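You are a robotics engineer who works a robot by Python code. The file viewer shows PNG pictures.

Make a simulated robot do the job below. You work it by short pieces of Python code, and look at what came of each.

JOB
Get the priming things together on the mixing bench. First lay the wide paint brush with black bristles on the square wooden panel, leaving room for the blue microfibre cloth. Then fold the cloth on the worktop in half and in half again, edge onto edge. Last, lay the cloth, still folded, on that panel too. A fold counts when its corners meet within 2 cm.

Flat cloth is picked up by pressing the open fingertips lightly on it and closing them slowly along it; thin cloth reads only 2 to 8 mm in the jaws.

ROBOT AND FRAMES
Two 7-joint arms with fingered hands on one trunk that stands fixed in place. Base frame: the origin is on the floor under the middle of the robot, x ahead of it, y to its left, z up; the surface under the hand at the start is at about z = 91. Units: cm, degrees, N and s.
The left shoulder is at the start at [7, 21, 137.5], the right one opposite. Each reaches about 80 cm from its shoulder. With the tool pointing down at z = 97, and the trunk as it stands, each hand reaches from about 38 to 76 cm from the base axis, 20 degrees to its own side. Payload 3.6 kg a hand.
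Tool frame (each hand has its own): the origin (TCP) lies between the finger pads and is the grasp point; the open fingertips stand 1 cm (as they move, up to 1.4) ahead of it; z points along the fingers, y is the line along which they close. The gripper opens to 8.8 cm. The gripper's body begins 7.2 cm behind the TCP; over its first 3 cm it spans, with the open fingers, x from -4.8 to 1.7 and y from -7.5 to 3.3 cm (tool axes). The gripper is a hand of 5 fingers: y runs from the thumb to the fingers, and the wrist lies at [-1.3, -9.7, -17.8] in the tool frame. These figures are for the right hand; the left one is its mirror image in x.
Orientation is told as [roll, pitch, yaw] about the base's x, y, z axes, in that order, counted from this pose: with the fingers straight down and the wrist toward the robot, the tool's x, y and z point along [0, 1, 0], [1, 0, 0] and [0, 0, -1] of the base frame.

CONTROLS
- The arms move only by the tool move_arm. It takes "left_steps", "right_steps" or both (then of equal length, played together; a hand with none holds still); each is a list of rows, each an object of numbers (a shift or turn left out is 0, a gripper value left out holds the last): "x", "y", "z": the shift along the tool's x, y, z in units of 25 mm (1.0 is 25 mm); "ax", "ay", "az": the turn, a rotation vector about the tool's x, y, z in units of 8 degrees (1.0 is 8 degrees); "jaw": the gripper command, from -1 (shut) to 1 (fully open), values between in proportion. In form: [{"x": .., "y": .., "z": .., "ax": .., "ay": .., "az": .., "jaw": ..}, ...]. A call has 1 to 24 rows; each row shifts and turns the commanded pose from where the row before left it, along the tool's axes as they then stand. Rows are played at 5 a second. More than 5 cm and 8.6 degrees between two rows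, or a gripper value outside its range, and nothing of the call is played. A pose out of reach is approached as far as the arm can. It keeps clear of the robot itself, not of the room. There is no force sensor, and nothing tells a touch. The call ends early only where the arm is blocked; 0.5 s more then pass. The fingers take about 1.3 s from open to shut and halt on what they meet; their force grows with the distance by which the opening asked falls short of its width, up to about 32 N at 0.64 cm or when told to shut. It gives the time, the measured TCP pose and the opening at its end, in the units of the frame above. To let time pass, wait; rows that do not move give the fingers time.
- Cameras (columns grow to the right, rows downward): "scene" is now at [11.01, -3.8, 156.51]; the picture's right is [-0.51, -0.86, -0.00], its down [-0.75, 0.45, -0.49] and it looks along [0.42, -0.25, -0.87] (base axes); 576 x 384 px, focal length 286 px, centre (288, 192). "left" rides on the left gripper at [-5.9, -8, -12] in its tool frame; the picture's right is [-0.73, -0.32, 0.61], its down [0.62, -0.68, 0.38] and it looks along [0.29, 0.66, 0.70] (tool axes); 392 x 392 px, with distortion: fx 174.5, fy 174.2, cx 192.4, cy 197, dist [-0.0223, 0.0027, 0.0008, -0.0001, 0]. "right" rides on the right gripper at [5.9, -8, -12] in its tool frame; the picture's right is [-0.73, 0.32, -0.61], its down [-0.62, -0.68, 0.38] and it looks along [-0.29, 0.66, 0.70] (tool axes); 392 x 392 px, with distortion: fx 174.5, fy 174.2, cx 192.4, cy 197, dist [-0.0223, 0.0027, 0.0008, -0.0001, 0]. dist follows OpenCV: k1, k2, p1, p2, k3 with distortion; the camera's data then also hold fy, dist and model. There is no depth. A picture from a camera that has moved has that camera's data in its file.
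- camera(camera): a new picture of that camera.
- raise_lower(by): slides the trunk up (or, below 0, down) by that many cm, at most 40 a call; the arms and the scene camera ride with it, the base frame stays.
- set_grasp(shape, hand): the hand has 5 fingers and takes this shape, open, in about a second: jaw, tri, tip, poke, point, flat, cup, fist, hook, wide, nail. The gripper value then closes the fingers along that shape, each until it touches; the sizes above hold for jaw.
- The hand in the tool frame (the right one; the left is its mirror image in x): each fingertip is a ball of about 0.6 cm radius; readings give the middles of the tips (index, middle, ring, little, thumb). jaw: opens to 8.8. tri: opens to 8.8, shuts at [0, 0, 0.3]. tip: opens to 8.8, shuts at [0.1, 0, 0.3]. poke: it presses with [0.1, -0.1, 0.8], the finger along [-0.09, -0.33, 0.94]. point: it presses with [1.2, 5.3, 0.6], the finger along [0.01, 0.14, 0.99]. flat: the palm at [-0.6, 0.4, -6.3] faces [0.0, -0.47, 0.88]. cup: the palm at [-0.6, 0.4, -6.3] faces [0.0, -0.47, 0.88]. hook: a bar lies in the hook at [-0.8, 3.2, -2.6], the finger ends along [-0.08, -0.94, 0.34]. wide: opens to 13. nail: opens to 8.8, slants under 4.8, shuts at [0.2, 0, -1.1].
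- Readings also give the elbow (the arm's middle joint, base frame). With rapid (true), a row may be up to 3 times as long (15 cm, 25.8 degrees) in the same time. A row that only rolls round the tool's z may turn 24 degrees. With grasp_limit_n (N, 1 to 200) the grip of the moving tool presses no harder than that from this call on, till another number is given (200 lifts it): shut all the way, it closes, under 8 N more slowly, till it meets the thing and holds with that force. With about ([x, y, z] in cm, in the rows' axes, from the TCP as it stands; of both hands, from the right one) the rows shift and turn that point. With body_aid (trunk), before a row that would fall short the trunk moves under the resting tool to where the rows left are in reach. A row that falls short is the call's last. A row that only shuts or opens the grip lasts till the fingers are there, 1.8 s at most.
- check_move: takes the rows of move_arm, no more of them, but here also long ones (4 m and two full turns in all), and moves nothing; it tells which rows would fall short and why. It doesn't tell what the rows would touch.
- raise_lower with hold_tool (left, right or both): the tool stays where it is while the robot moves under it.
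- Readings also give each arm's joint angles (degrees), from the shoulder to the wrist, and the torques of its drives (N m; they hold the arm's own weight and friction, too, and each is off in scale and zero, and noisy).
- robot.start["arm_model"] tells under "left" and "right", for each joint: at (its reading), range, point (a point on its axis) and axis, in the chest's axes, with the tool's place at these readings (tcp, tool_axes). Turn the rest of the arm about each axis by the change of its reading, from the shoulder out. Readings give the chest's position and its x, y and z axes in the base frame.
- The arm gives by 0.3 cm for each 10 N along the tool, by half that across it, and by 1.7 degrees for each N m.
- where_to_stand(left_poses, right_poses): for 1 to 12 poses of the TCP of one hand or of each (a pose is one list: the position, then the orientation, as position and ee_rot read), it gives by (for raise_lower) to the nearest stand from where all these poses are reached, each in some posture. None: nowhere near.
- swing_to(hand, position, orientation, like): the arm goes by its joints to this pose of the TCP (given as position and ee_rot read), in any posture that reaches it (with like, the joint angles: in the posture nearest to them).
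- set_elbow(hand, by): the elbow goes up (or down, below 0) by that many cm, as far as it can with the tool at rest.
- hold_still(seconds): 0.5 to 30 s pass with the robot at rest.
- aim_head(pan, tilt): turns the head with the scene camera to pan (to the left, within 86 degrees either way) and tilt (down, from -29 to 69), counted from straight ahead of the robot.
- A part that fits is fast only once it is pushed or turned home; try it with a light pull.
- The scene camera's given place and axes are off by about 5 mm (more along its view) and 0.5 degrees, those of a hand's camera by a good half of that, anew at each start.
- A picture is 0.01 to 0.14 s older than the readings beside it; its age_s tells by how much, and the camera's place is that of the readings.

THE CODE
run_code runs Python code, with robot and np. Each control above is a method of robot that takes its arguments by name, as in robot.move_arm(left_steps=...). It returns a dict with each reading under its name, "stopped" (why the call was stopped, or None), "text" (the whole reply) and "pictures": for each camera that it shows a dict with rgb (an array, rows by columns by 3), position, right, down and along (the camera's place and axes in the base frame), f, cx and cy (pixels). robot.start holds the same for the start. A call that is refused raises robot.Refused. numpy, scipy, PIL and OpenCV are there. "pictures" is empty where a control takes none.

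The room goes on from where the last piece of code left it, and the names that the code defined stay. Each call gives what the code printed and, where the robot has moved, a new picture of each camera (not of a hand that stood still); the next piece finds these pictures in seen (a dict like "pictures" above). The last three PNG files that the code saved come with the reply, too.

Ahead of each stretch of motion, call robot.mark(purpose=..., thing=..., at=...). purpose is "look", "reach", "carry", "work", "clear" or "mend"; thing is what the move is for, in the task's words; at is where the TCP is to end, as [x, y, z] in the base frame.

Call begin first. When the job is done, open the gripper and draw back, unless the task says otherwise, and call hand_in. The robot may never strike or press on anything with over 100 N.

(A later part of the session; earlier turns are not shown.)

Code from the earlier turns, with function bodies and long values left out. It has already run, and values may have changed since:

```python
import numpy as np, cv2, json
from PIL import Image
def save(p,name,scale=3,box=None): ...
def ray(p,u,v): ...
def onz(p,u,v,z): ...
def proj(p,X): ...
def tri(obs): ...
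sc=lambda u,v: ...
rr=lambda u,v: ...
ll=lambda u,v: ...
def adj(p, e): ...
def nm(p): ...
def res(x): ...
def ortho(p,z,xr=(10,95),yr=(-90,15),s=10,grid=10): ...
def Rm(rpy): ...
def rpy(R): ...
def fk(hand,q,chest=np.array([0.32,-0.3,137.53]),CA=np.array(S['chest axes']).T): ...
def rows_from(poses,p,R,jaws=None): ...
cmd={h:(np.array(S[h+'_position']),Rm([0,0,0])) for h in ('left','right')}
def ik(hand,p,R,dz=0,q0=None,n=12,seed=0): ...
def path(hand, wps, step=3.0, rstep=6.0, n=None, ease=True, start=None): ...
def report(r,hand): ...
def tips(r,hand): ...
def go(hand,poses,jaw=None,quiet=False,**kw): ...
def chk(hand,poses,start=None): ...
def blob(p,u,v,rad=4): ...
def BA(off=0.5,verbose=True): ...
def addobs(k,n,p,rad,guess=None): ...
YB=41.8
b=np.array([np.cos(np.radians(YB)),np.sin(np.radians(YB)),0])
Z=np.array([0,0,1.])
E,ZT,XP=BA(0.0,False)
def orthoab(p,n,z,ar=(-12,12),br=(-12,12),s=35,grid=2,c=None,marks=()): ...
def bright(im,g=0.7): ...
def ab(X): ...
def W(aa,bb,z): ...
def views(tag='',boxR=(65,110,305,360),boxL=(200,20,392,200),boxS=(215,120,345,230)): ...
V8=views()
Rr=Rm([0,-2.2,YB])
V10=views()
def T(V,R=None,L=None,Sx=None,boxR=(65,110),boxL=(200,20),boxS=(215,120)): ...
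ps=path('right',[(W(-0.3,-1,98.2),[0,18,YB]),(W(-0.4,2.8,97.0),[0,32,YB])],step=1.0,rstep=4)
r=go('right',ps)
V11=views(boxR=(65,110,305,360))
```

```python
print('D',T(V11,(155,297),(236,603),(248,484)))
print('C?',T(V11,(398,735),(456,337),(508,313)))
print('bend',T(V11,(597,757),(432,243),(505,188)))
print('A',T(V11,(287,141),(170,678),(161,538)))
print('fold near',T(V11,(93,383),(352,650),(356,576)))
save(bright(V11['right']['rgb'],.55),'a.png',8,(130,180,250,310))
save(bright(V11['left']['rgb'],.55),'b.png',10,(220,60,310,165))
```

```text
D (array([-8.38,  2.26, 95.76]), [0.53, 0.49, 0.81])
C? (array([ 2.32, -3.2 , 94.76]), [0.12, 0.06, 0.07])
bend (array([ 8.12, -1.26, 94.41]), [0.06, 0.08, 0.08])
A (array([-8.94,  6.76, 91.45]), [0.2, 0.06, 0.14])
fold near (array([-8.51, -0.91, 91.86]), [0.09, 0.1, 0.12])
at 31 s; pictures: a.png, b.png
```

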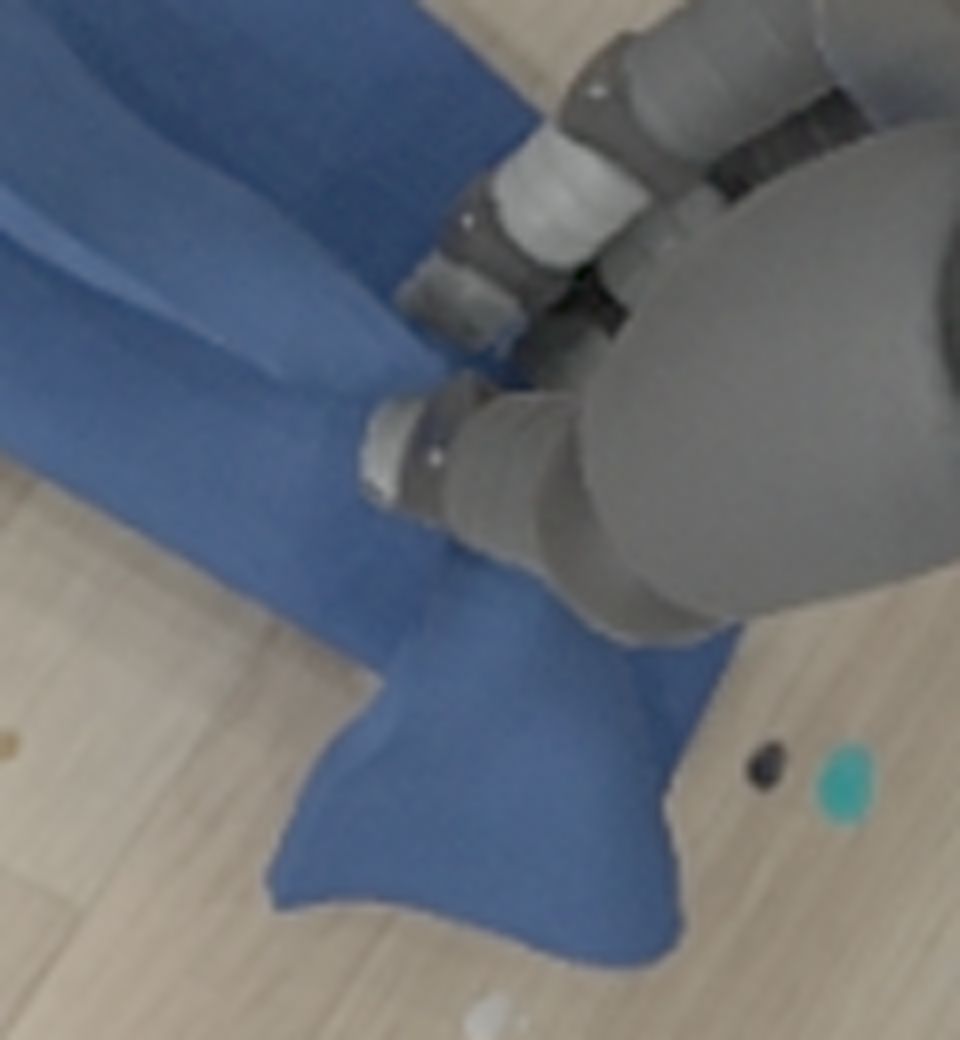

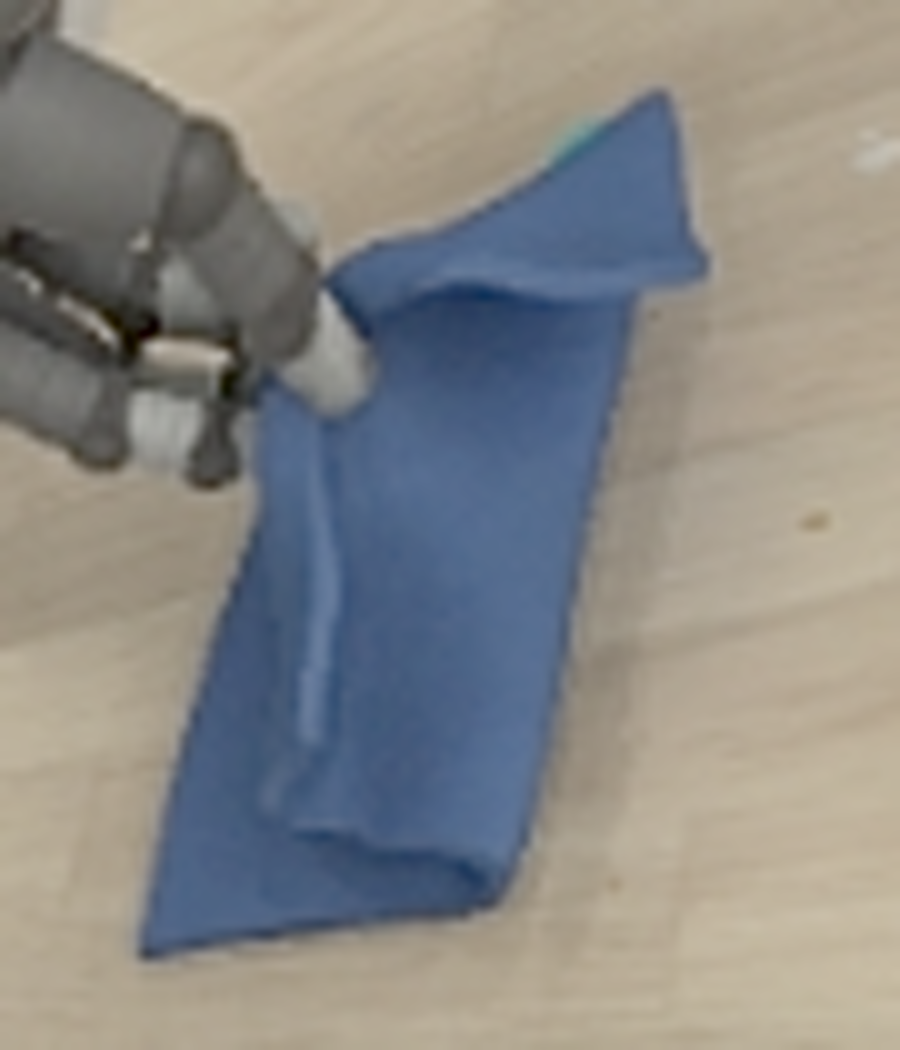

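```python
ps=path('right',[(W(-0.3,4.3,95.3),[0,42,YB+18])],step=1.0,rstep=6)
print(len(ps));o=chk('right',ps)
if o['text'].startswith('every row'):
    r=go('right',ps)
    print(ab(tips(r,'right')))
    V12=views(boxR=(65,110,305,360))
```

```text
5
every row is in reach
right fingertips at the last pose, as now bent (base frame): [[50.7, -18.5, 94.6], [51.9, -19.2, 94.6], [53.0, -20.1, 95.0], [54.6, -20.1, 95.8], [50.6, -19.6, 95.6]]
t 32.7 stopped None
  position [50.93, -19.15, 95.22]
  ee_rot [0.2, 41.9, 60.1]
  opening 0.27
  fingertips [[0.48, 0.85, 0.29], [-0.94, 0.87, 0.3], [-2.26, 0.31, 0.08], [-3.65, 0.38, -0.94], [0.09, -0.61, 0.15]]
  joint angles [63.9, 27.9, -88.7, 69.6, 70.3, -76.8, -15.1]
  joint torques [18.83, -0.21, 4.0, 1.01, 0.06, -0.14, -0.07]
  elbow [32.71, -32.73, 124.99]
  cmd [ 51.11 -19.21  95.3 ] [ 0.  42.  59.8] chest [0.27, -0.14, 137.51]
[[-1.06  4.48 94.44]
 [ 0.29  4.93 94.41]
 [ 1.63  5.08 94.95]
 [ 2.72  6.21 95.66]
 [-0.37  3.65 95.52]]
at 33 s; pictures: scene, right, a.png, b.png, c.png
```

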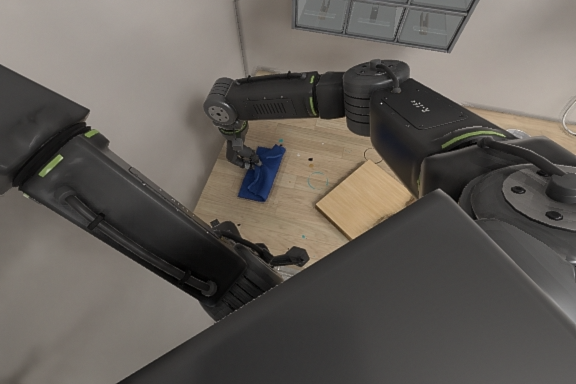

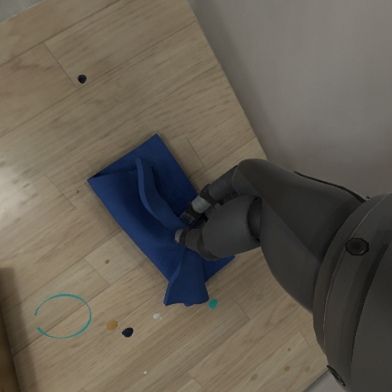

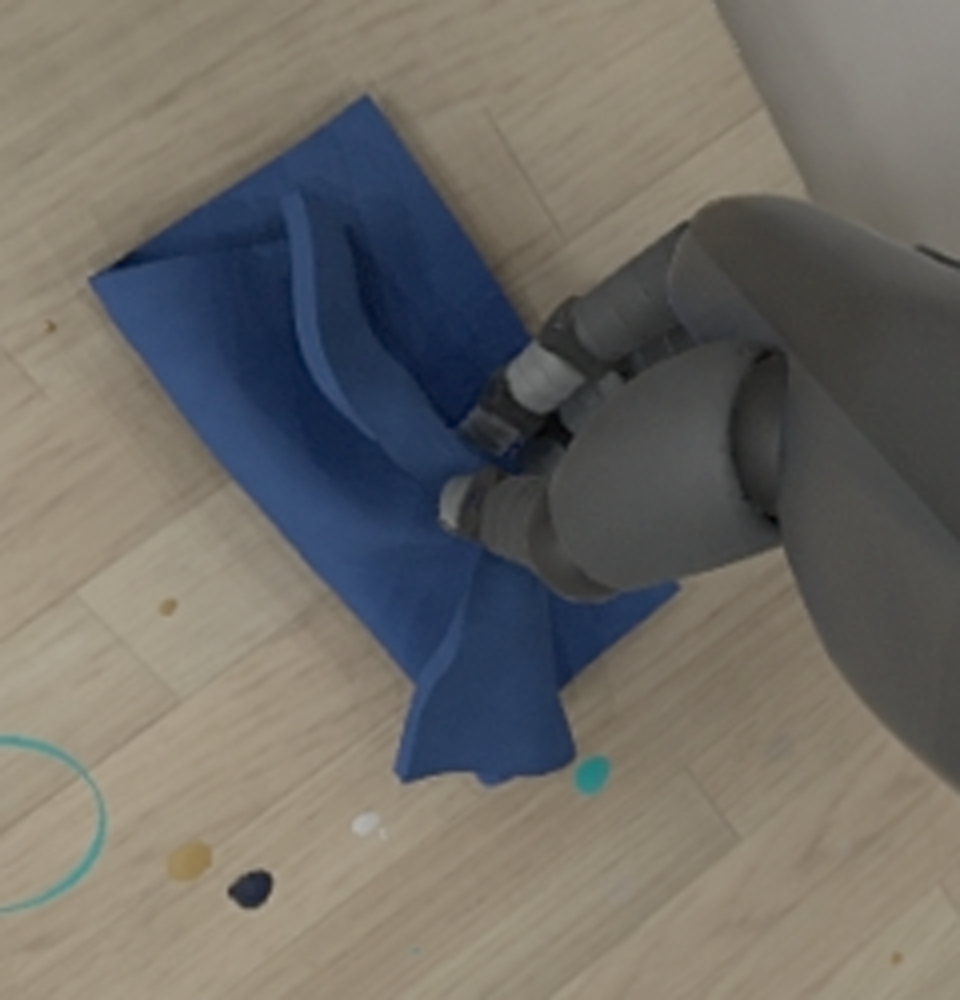

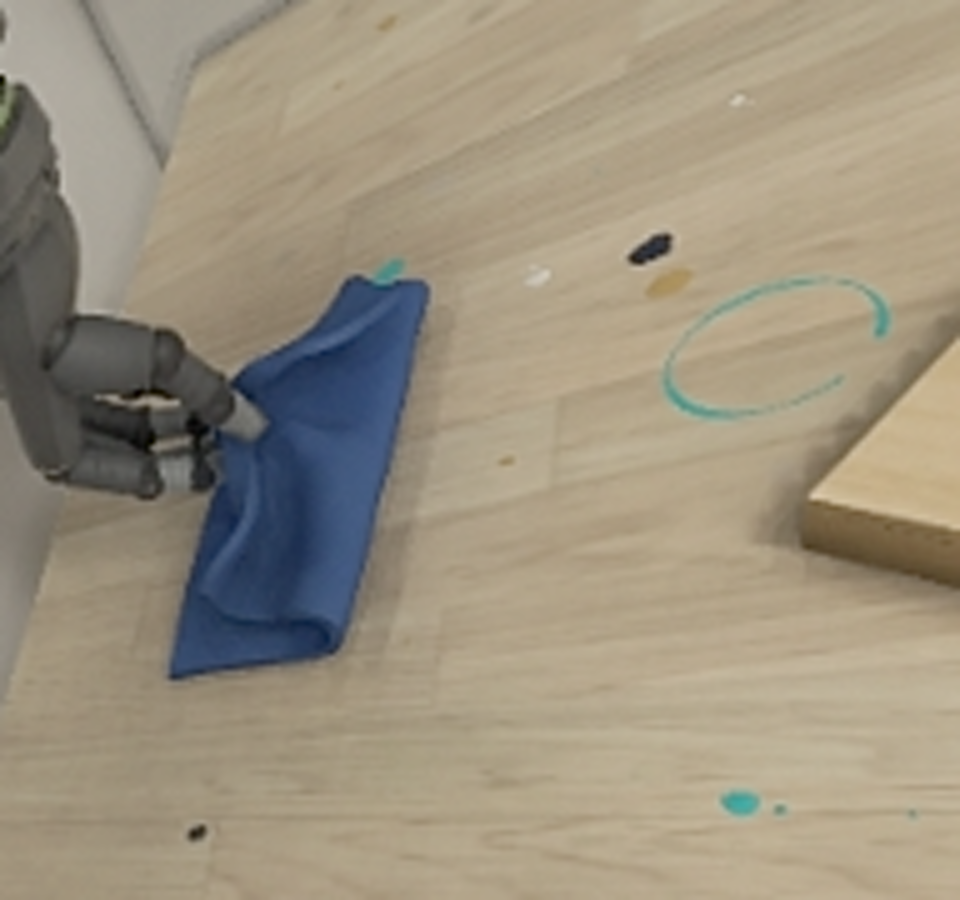

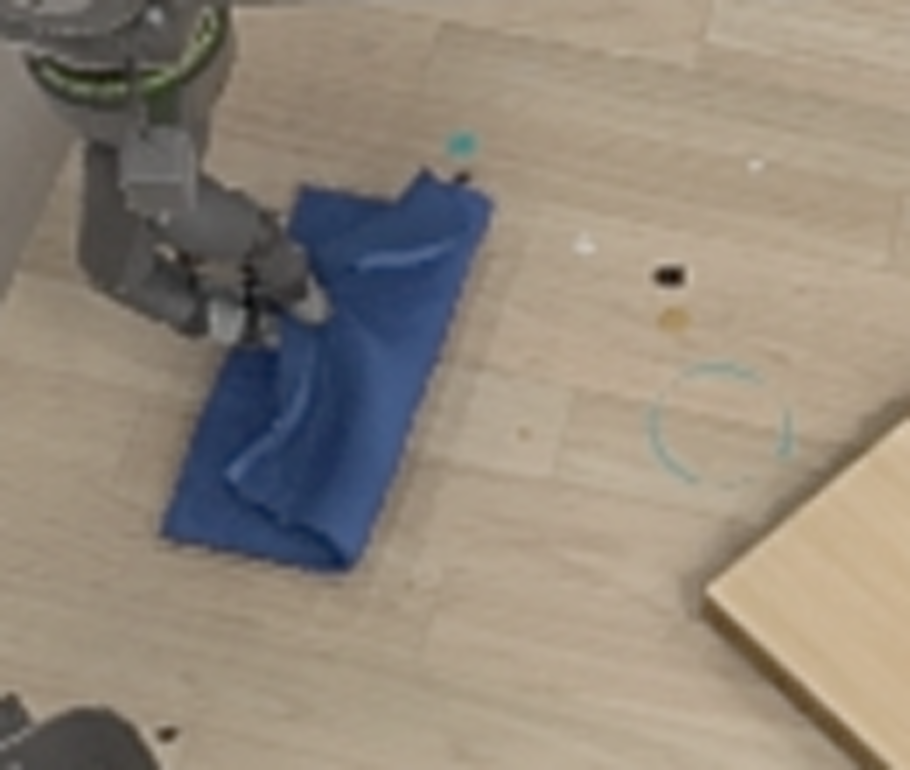

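```python
print('D',T(V12,(291,197),(201,585),(227,470)))
print('C?',T(V12,(400,778),(393,293),(462,238)))
print('bend',T(V12,(575,755),(349,278),(426,170)))
print('fold near',T(V12,(90,280),(338,650),(346,572)))
print('fold far',T(V12,(487,785),(428,285),(493,203)))
print('B',T(V12,(680,587),None,(303,185)))
for yw,pt,z in ((30,45,94.6),(35,42,94.6),(25,48,94.8)):
    chk('right',[(W(-0.3,4.8,z),Rm([0,pt,YB+yw]))])
```

```text
D (array([-7.43,  4.15, 95.15]), [0.19, 0.19, 0.08])
C? (array([ 4.41, -0.77, 95.6 ]), [0.08, 0.11, 0.07])
bend (array([ 8.66,  2.26, 93.64]), [0.2, 0.25, 0.14])
fold near (array([-8.49, -0.5 , 91.97]), [0.13, 0.13, 0.1])
fold far (array([ 9.07, -0.43, 92.  ]), [0.06, 0.08, 0.09])
B (array([ 9.24,  7.94, 89.59]), [0.02, 0.02])
every row is in reach
right fingertips at the last pose, as now bent (base frame): [[51.0, -18.3, 93.8], [52.3, -18.7, 93.8], [53.6, -19.4, 94.3], [55.1, -19.0, 95.0], [51.1, -19.3, 94.9]]
every row is in reach
right fingertips at the last pose, as now bent (base frame): [[50.9, -18.3, 93.9], [52.3, -18.6, 93.9], [53.6, -19.2, 94.3], [55.1, -18.7, 95.1], [51.1, -19.3, 94.9]]
every row is in reach
right fingertips at the last pose, as now bent (base frame): [[51.0, -18.3, 94.0], [52.3, -18.9, 94.0], [53.5, -19.6, 94.5], [55.0, -19.3, 95.2], [51.0, -19.3, 95.1]]
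at 33 s; pictures: scene
```

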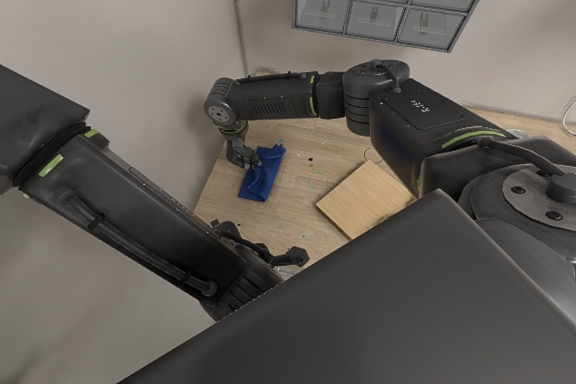

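```python
ps=path('right',[(W(-0.3,4.3,94.5),[0,46,YB+34])],step=1.0,rstep=6)
r=go('right',ps)
print(ab(tips(r,'right')))
V13=views(boxR=(65,110,305,360))
```

```text
t 34.3 stopped None
  position [50.94, -19.15, 94.57]
  ee_rot [-0.2, 46.1, 75.8]
  opening 0.27
  fingertips [[0.48, 0.85, 0.29], [-0.94, 0.87, 0.3], [-2.26, 0.31, 0.08], [-3.65, 0.38, -0.94], [0.09, -0.61, 0.15]]
  joint angles [71.2, 24.5, -104.3, 69.5, 76.0, -71.7, -24.8]
  joint torques [17.97, -0.42, 4.2, 0.23, 0.0, -0.09, -0.08]
  elbow [34.06, -31.53, 127.13]
  cmd [ 51.11 -19.21  94.5 ] [ 0.  46.  75.8] chest [0.27, -0.12, 137.48]
[[-1.06  4.26 93.76]
 [ 0.11  5.07 93.74]
 [ 1.33  5.62 94.3 ]
 [ 2.04  7.04 94.96]
 [-0.23  3.73 94.91]]
at 34 s; pictures: scene, right, a.png, b.png, c.png
```

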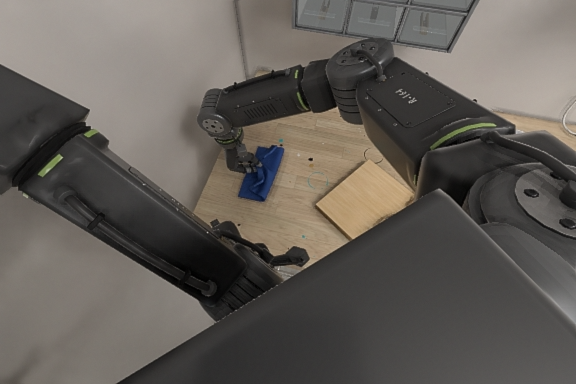

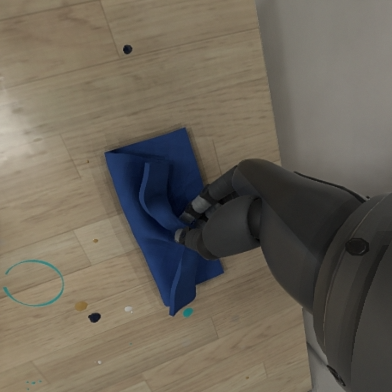

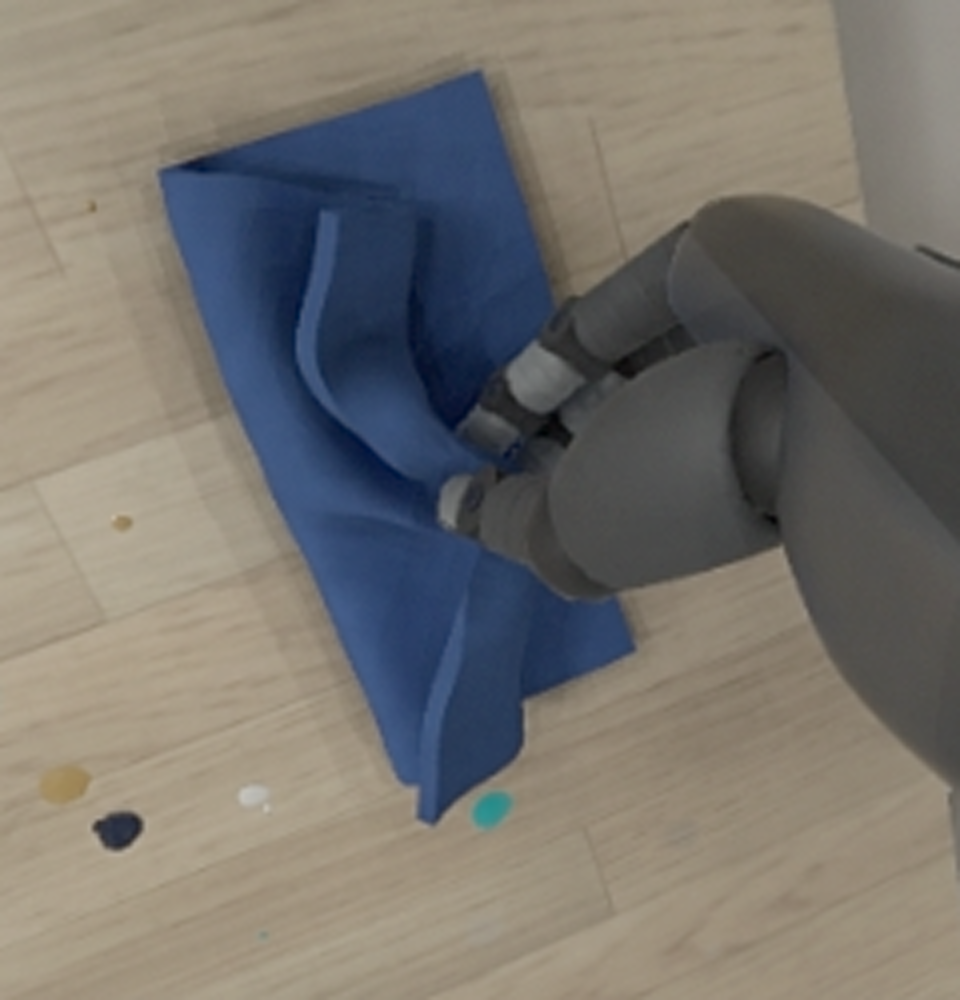

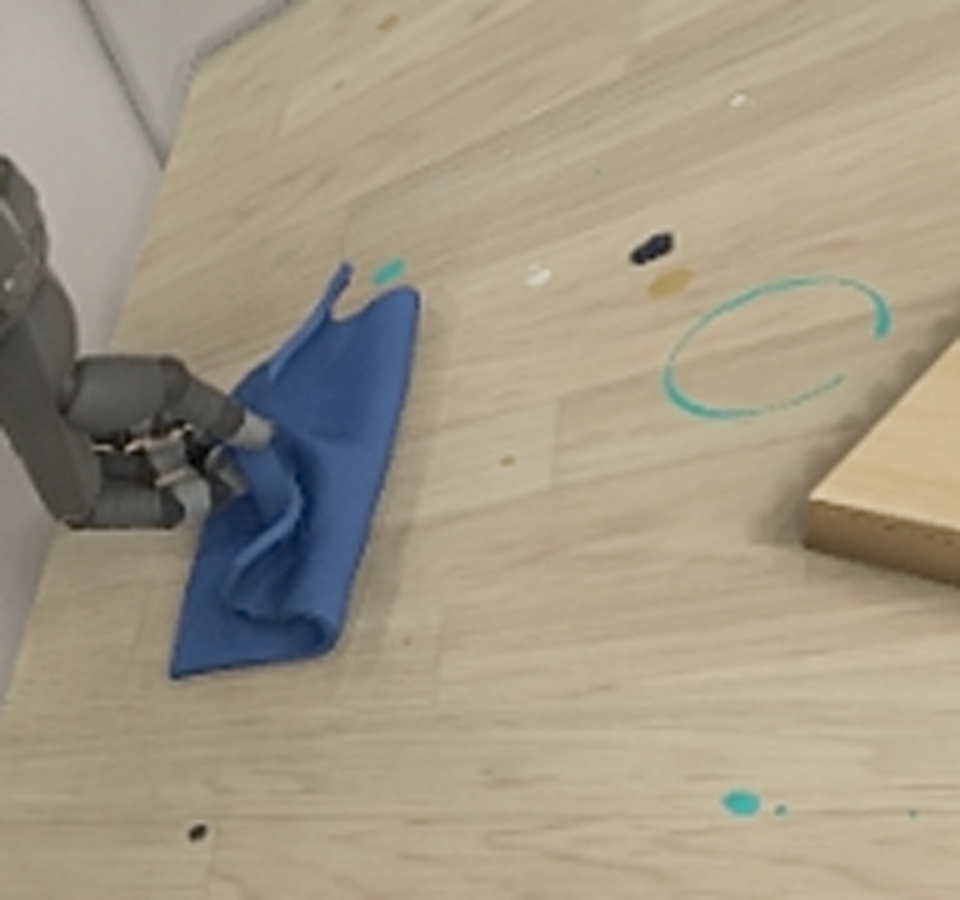

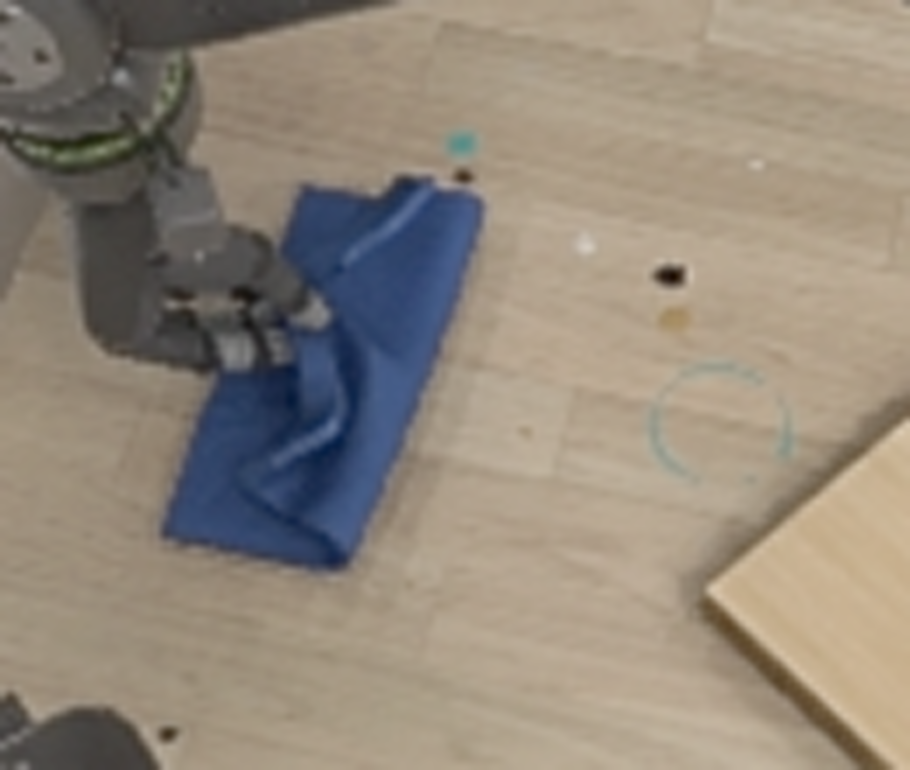

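```python
robot.mark(purpose='clear',thing='blue microfibre cloth',at=[float(v) for v in W(-0.5,9.0,97)])
p0,Rr=cmd['right']
ps=[(p0+Z*.1,Rr),(p0+Z*.2,Rr),(p0+Z*.2+b*.2,Rr)]
ps2=path('right',[(W(-0.5,7.0,94.7),[0,43,YB+28]),(W(-0.6,9.0,96.5),[0,36,YB+20])],step=0.9,rstep=5,start=ps[-1])
o=chk('right',ps+ps2)
if o['text'].startswith('every row'):
    r=go('right',ps,jaw=[-0.85,-0.7,-0.55])
    V14=views()
```

```text
every row is in reach
right fingertips at the last pose, as now bent (base frame): [[54.0, -15.1, 95.8], [55.3, -15.8, 95.8], [56.4, -16.7, 96.3], [57.8, -16.6, 97.1], [53.9, -16.2, 96.7]]
t 36.0 stopped None
  position [51.22, -18.93, 94.76]
  ee_rot [-0.2, 46.1, 75.7]
  opening 1.84
  fingertips [[0.47, 1.62, 0.29], [-0.93, 1.53, 0.29], [-2.32, 1.64, 0.01], [-3.54, 1.81, -1.03], [-0.02, -1.56, 0.28]]
  joint angles [72.6, 23.9, -106.6, 69.1, 77.9, -70.7, -24.6]
  joint torques [18.42, -0.4, 3.93, 0.01, -0.12, -0.17, 0.01]
  elbow [34.51, -31.01, 128.0]
  cmd [ 51.25 -19.08  94.7 ] [ 0.  46.  75.8] chest [0.28, -0.13, 137.49]
at 36 s; pictures: scene, right, a.png, b.png, c.png
```

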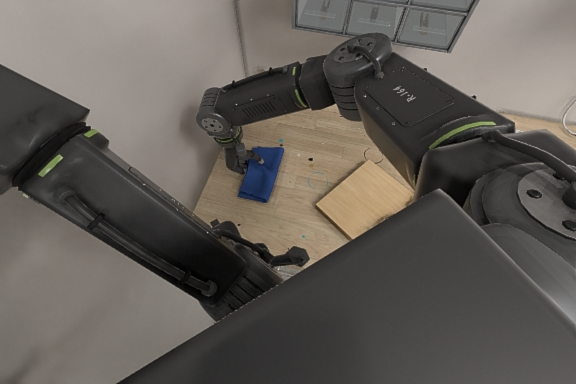

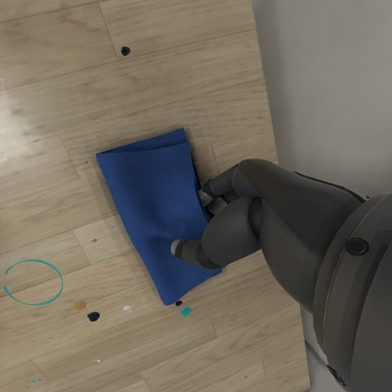

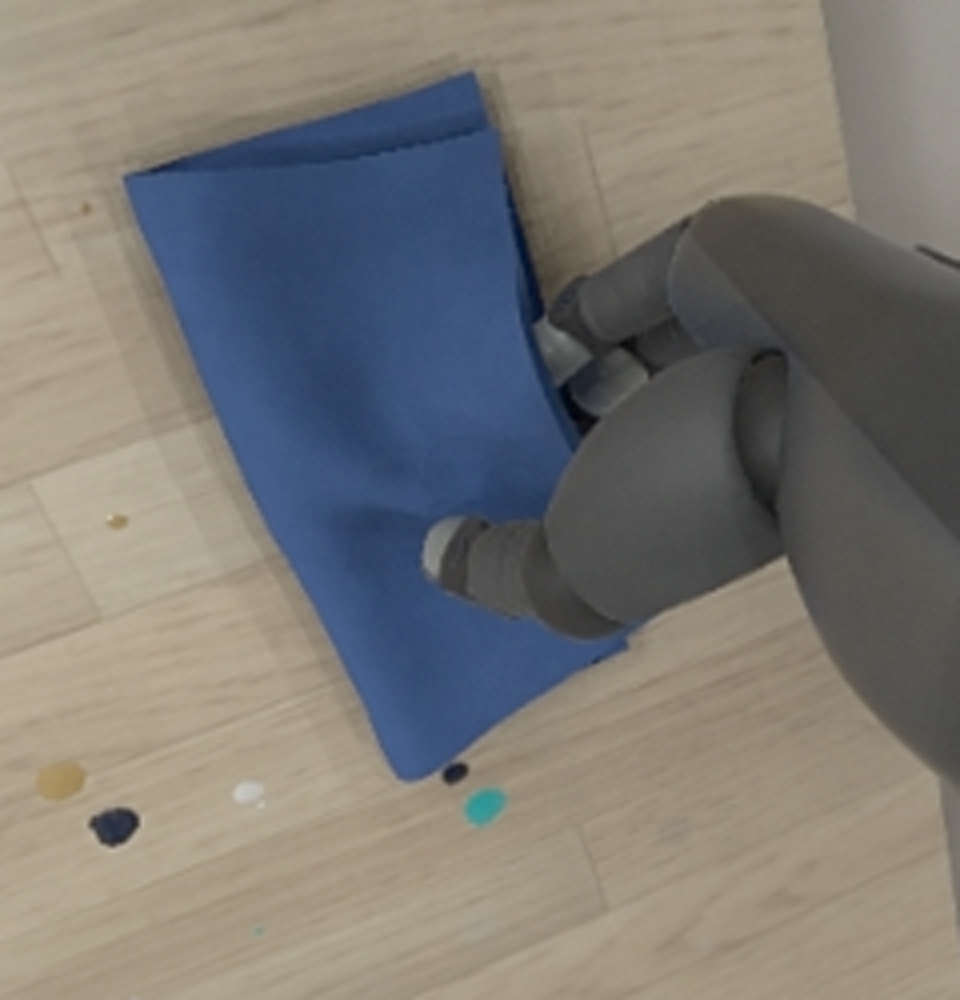

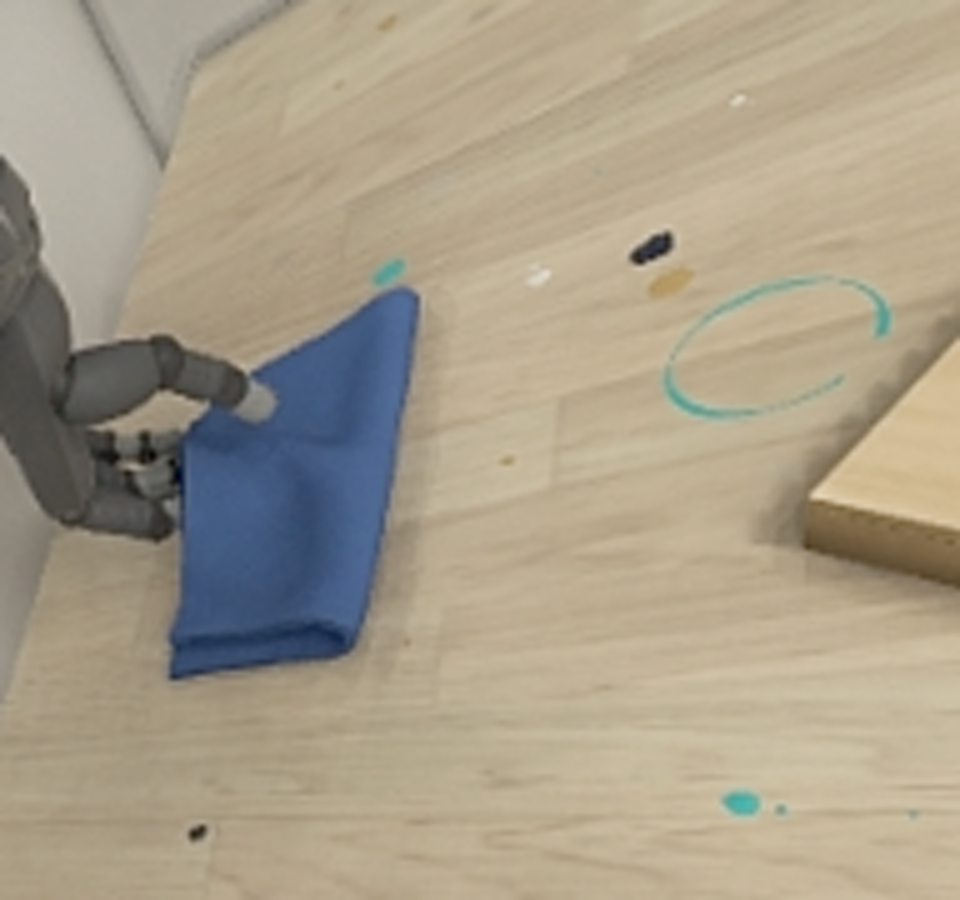

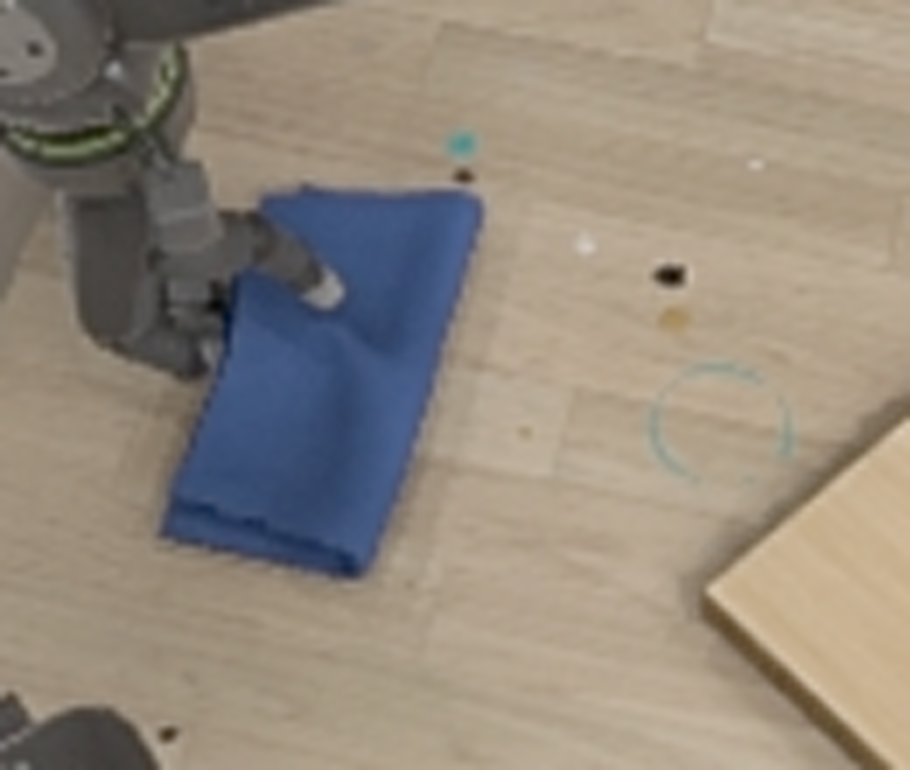

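```python
ps2=path('right',[(W(-2.8,8.6,94.4),[0,42,YB+34]),(W(-3.6,9.9,95.2),[0,37,YB+32]),(W(-4.0,10.0,98.5),[0,28,YB+22])],step=0.9,rstep=5)
o=chk('right',ps2);print(len(ps2))
robot.mark(purpose='clear',thing='blue microfibre cloth',at=[float(v) for v in W(-4,10,98.5)])
if o['text'].startswith('every row'):
    r=go('right',ps2)
    V15=views(boxR=(40,130,280,380))
```

```text
every row is in reach
right fingertips at the last pose, as now bent (base frame): [[52.8, -11.2, 97.5], [54.1, -11.8, 97.5], [55.4, -12.3, 97.8], [56.9, -12.3, 98.6], [52.1, -14.0, 99.0]]
14
t 39.3 stopped None
  position [52.78, -12.56, 98.53]
  ee_rot [0.0, 27.9, 63.8]
  opening 1.84
  fingertips [[0.47, 1.62, 0.29], [-0.93, 1.53, 0.29], [-2.32, 1.64, 0.01], [-3.54, 1.81, -1.03], [-0.02, -1.56, 0.28]]
  joint angles [72.3, 28.1, -96.6, 76.5, 79.9, -63.2, -13.4]
  joint torques [17.91, 0.43, 4.47, 0.46, 0.1, 0.13, -0.04]
  elbow [34.07, -33.19, 128.5]
  cmd [ 52.89 -12.65  98.5 ] [ 0.  28.  63.8] chest [0.26, -0.13, 137.49]
at 39 s; pictures: scene, right, a.png, b.png, c.png
```

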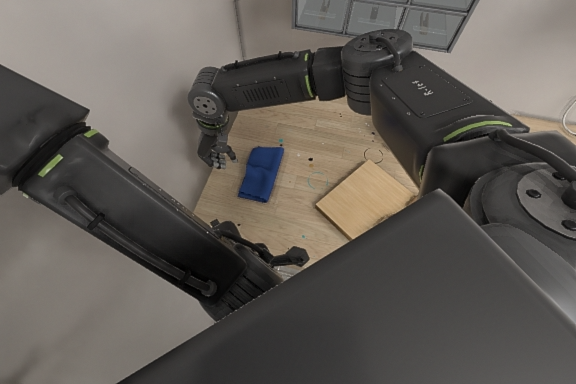

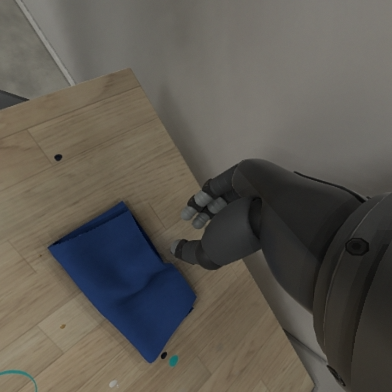

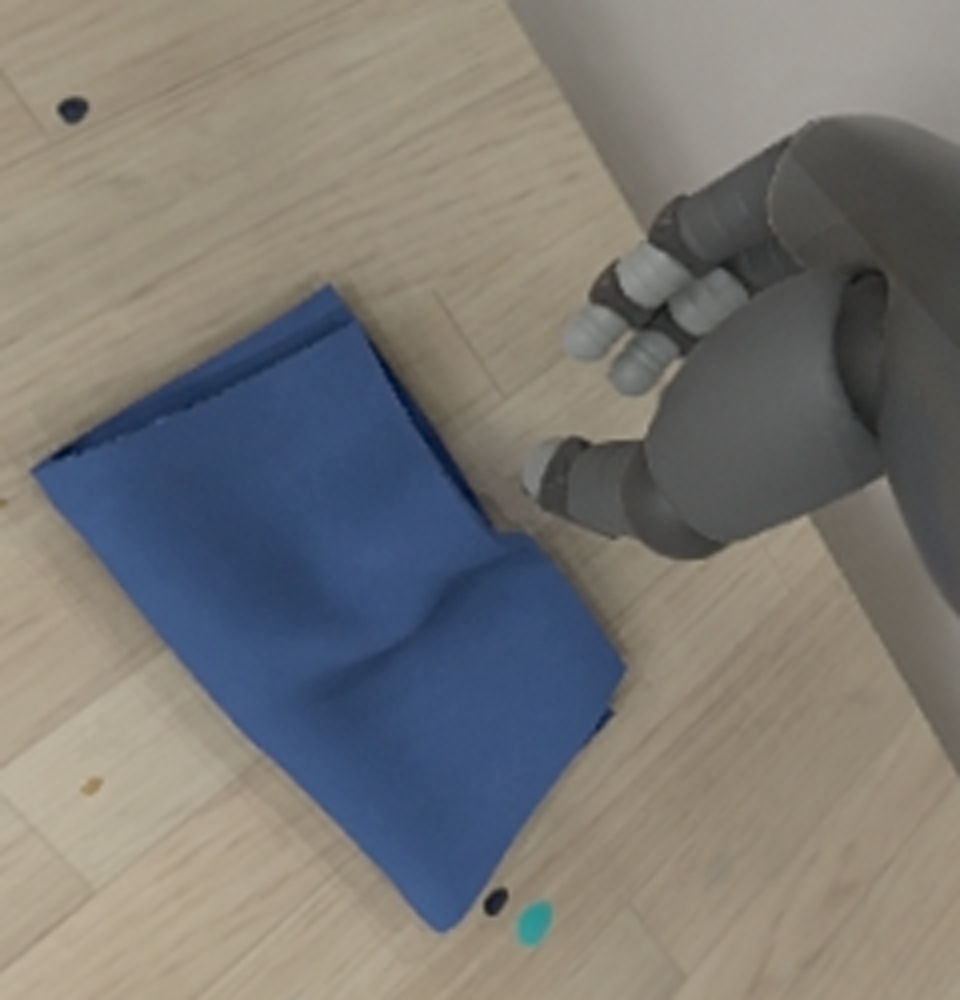

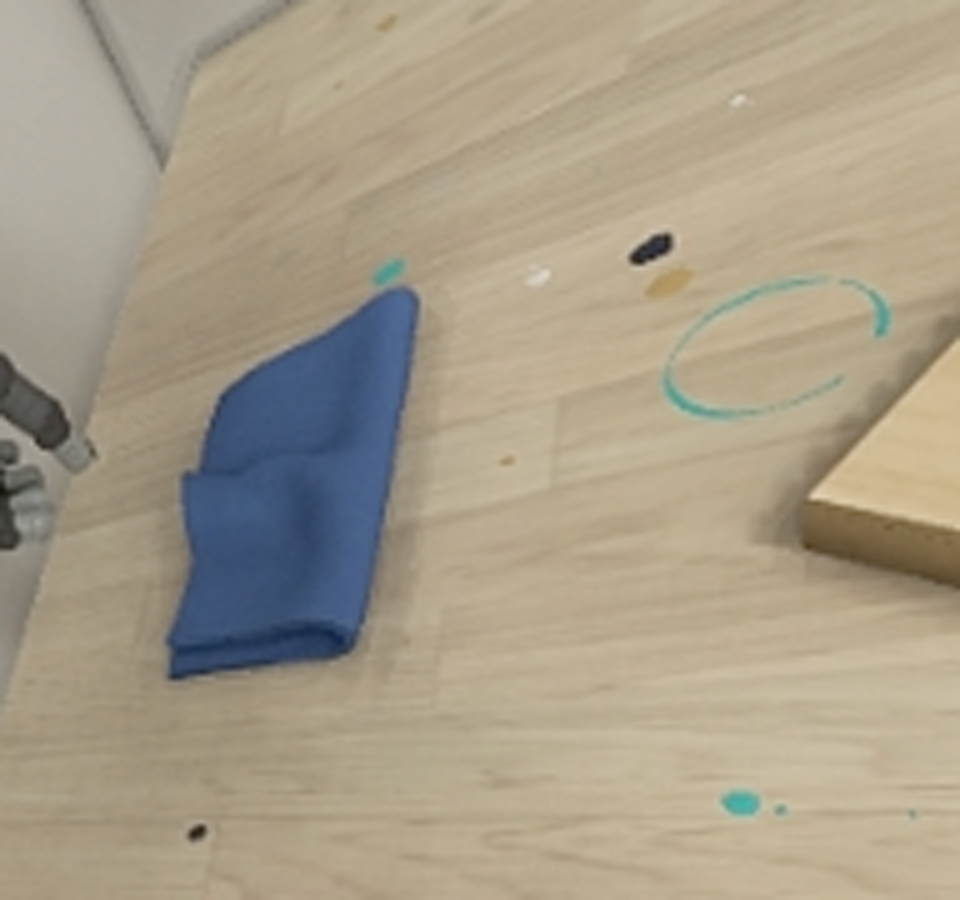

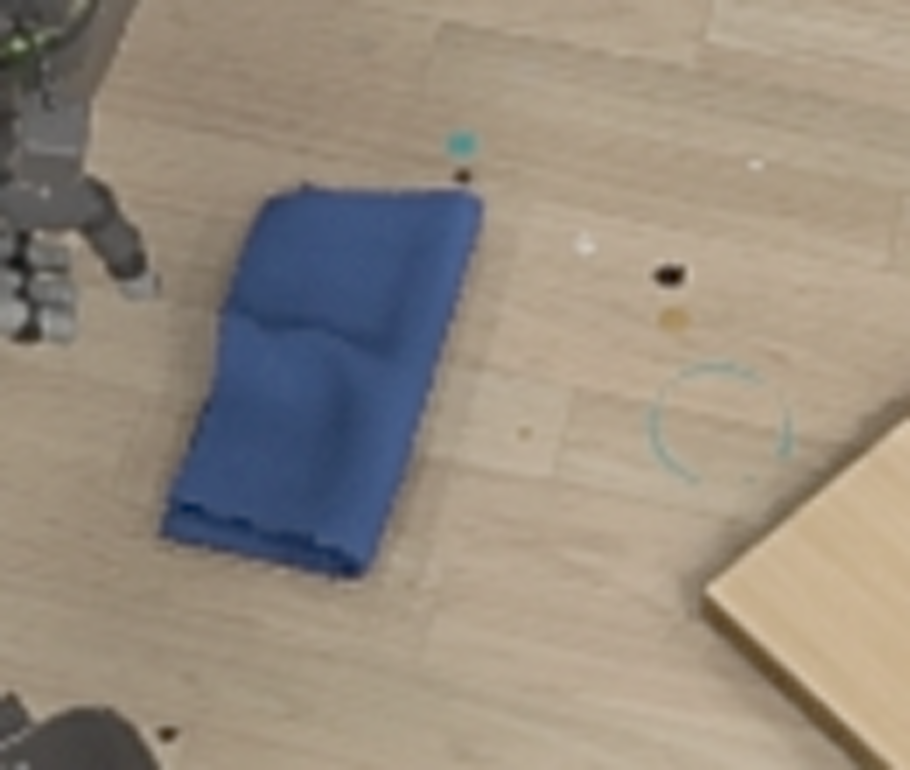

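```python
bR=(40,130)
print('A',T(V15,(329,283),(169,678),(161,538),boxR=bR))
print('D',T(V15,(356,321),(167,642),(171,500),boxR=bR))
print('B',T(V15,(614,713),None,(304,184),boxR=bR))
print('C',T(V15,(627,668),(222,395),(268,198),boxR=bR))
print('fold near',T(V15,(31,470),(352,650),(364,576),boxR=bR))
print('fold far',T(V15,(443,934),(412,288),(481,197),boxR=bR))
print('wrinkle',T(V15,(503,535),(184,474),(222,318),boxR=bR))
ims=[orthoab(V15[n],n,91.75,(-12,12),(-4,12),40,1) for n in ('right','scene')]
Image.fromarray(np.vstack(ims)).save('a.png')
save(bright(V15['left']['rgb'],.55),'b.png',12,(225,70,295,165))
save(bright(V15['right']['rgb'],.55),'c.png',6,(40,190,210,375))
```

```text
A (array([-8.98,  6.76, 91.45]), [0.17, 0.05, 0.12])
D (array([-7.71,  6.81, 92.21]), [0.18, 0.07, 0.16])
B (array([ 8.31,  7.46, 90.81]), [0.1, 0.1])
C (array([ 6.7 ,  8.41, 91.67]), [0.15, 0.11, 0.07])
fold near (array([-8.57, -1.1 , 92.05]), [0.1, 0.18, 0.1])
fold far (array([8.920e+00, 7.000e-02, 9.223e+01]), [0.07, 0.07, 0.05])
wrinkle (array([-0.84,  7.09, 94.32]), [0.23, 0.23, 0.08])
at 39 s; pictures: a.png, b.png, c.png
```

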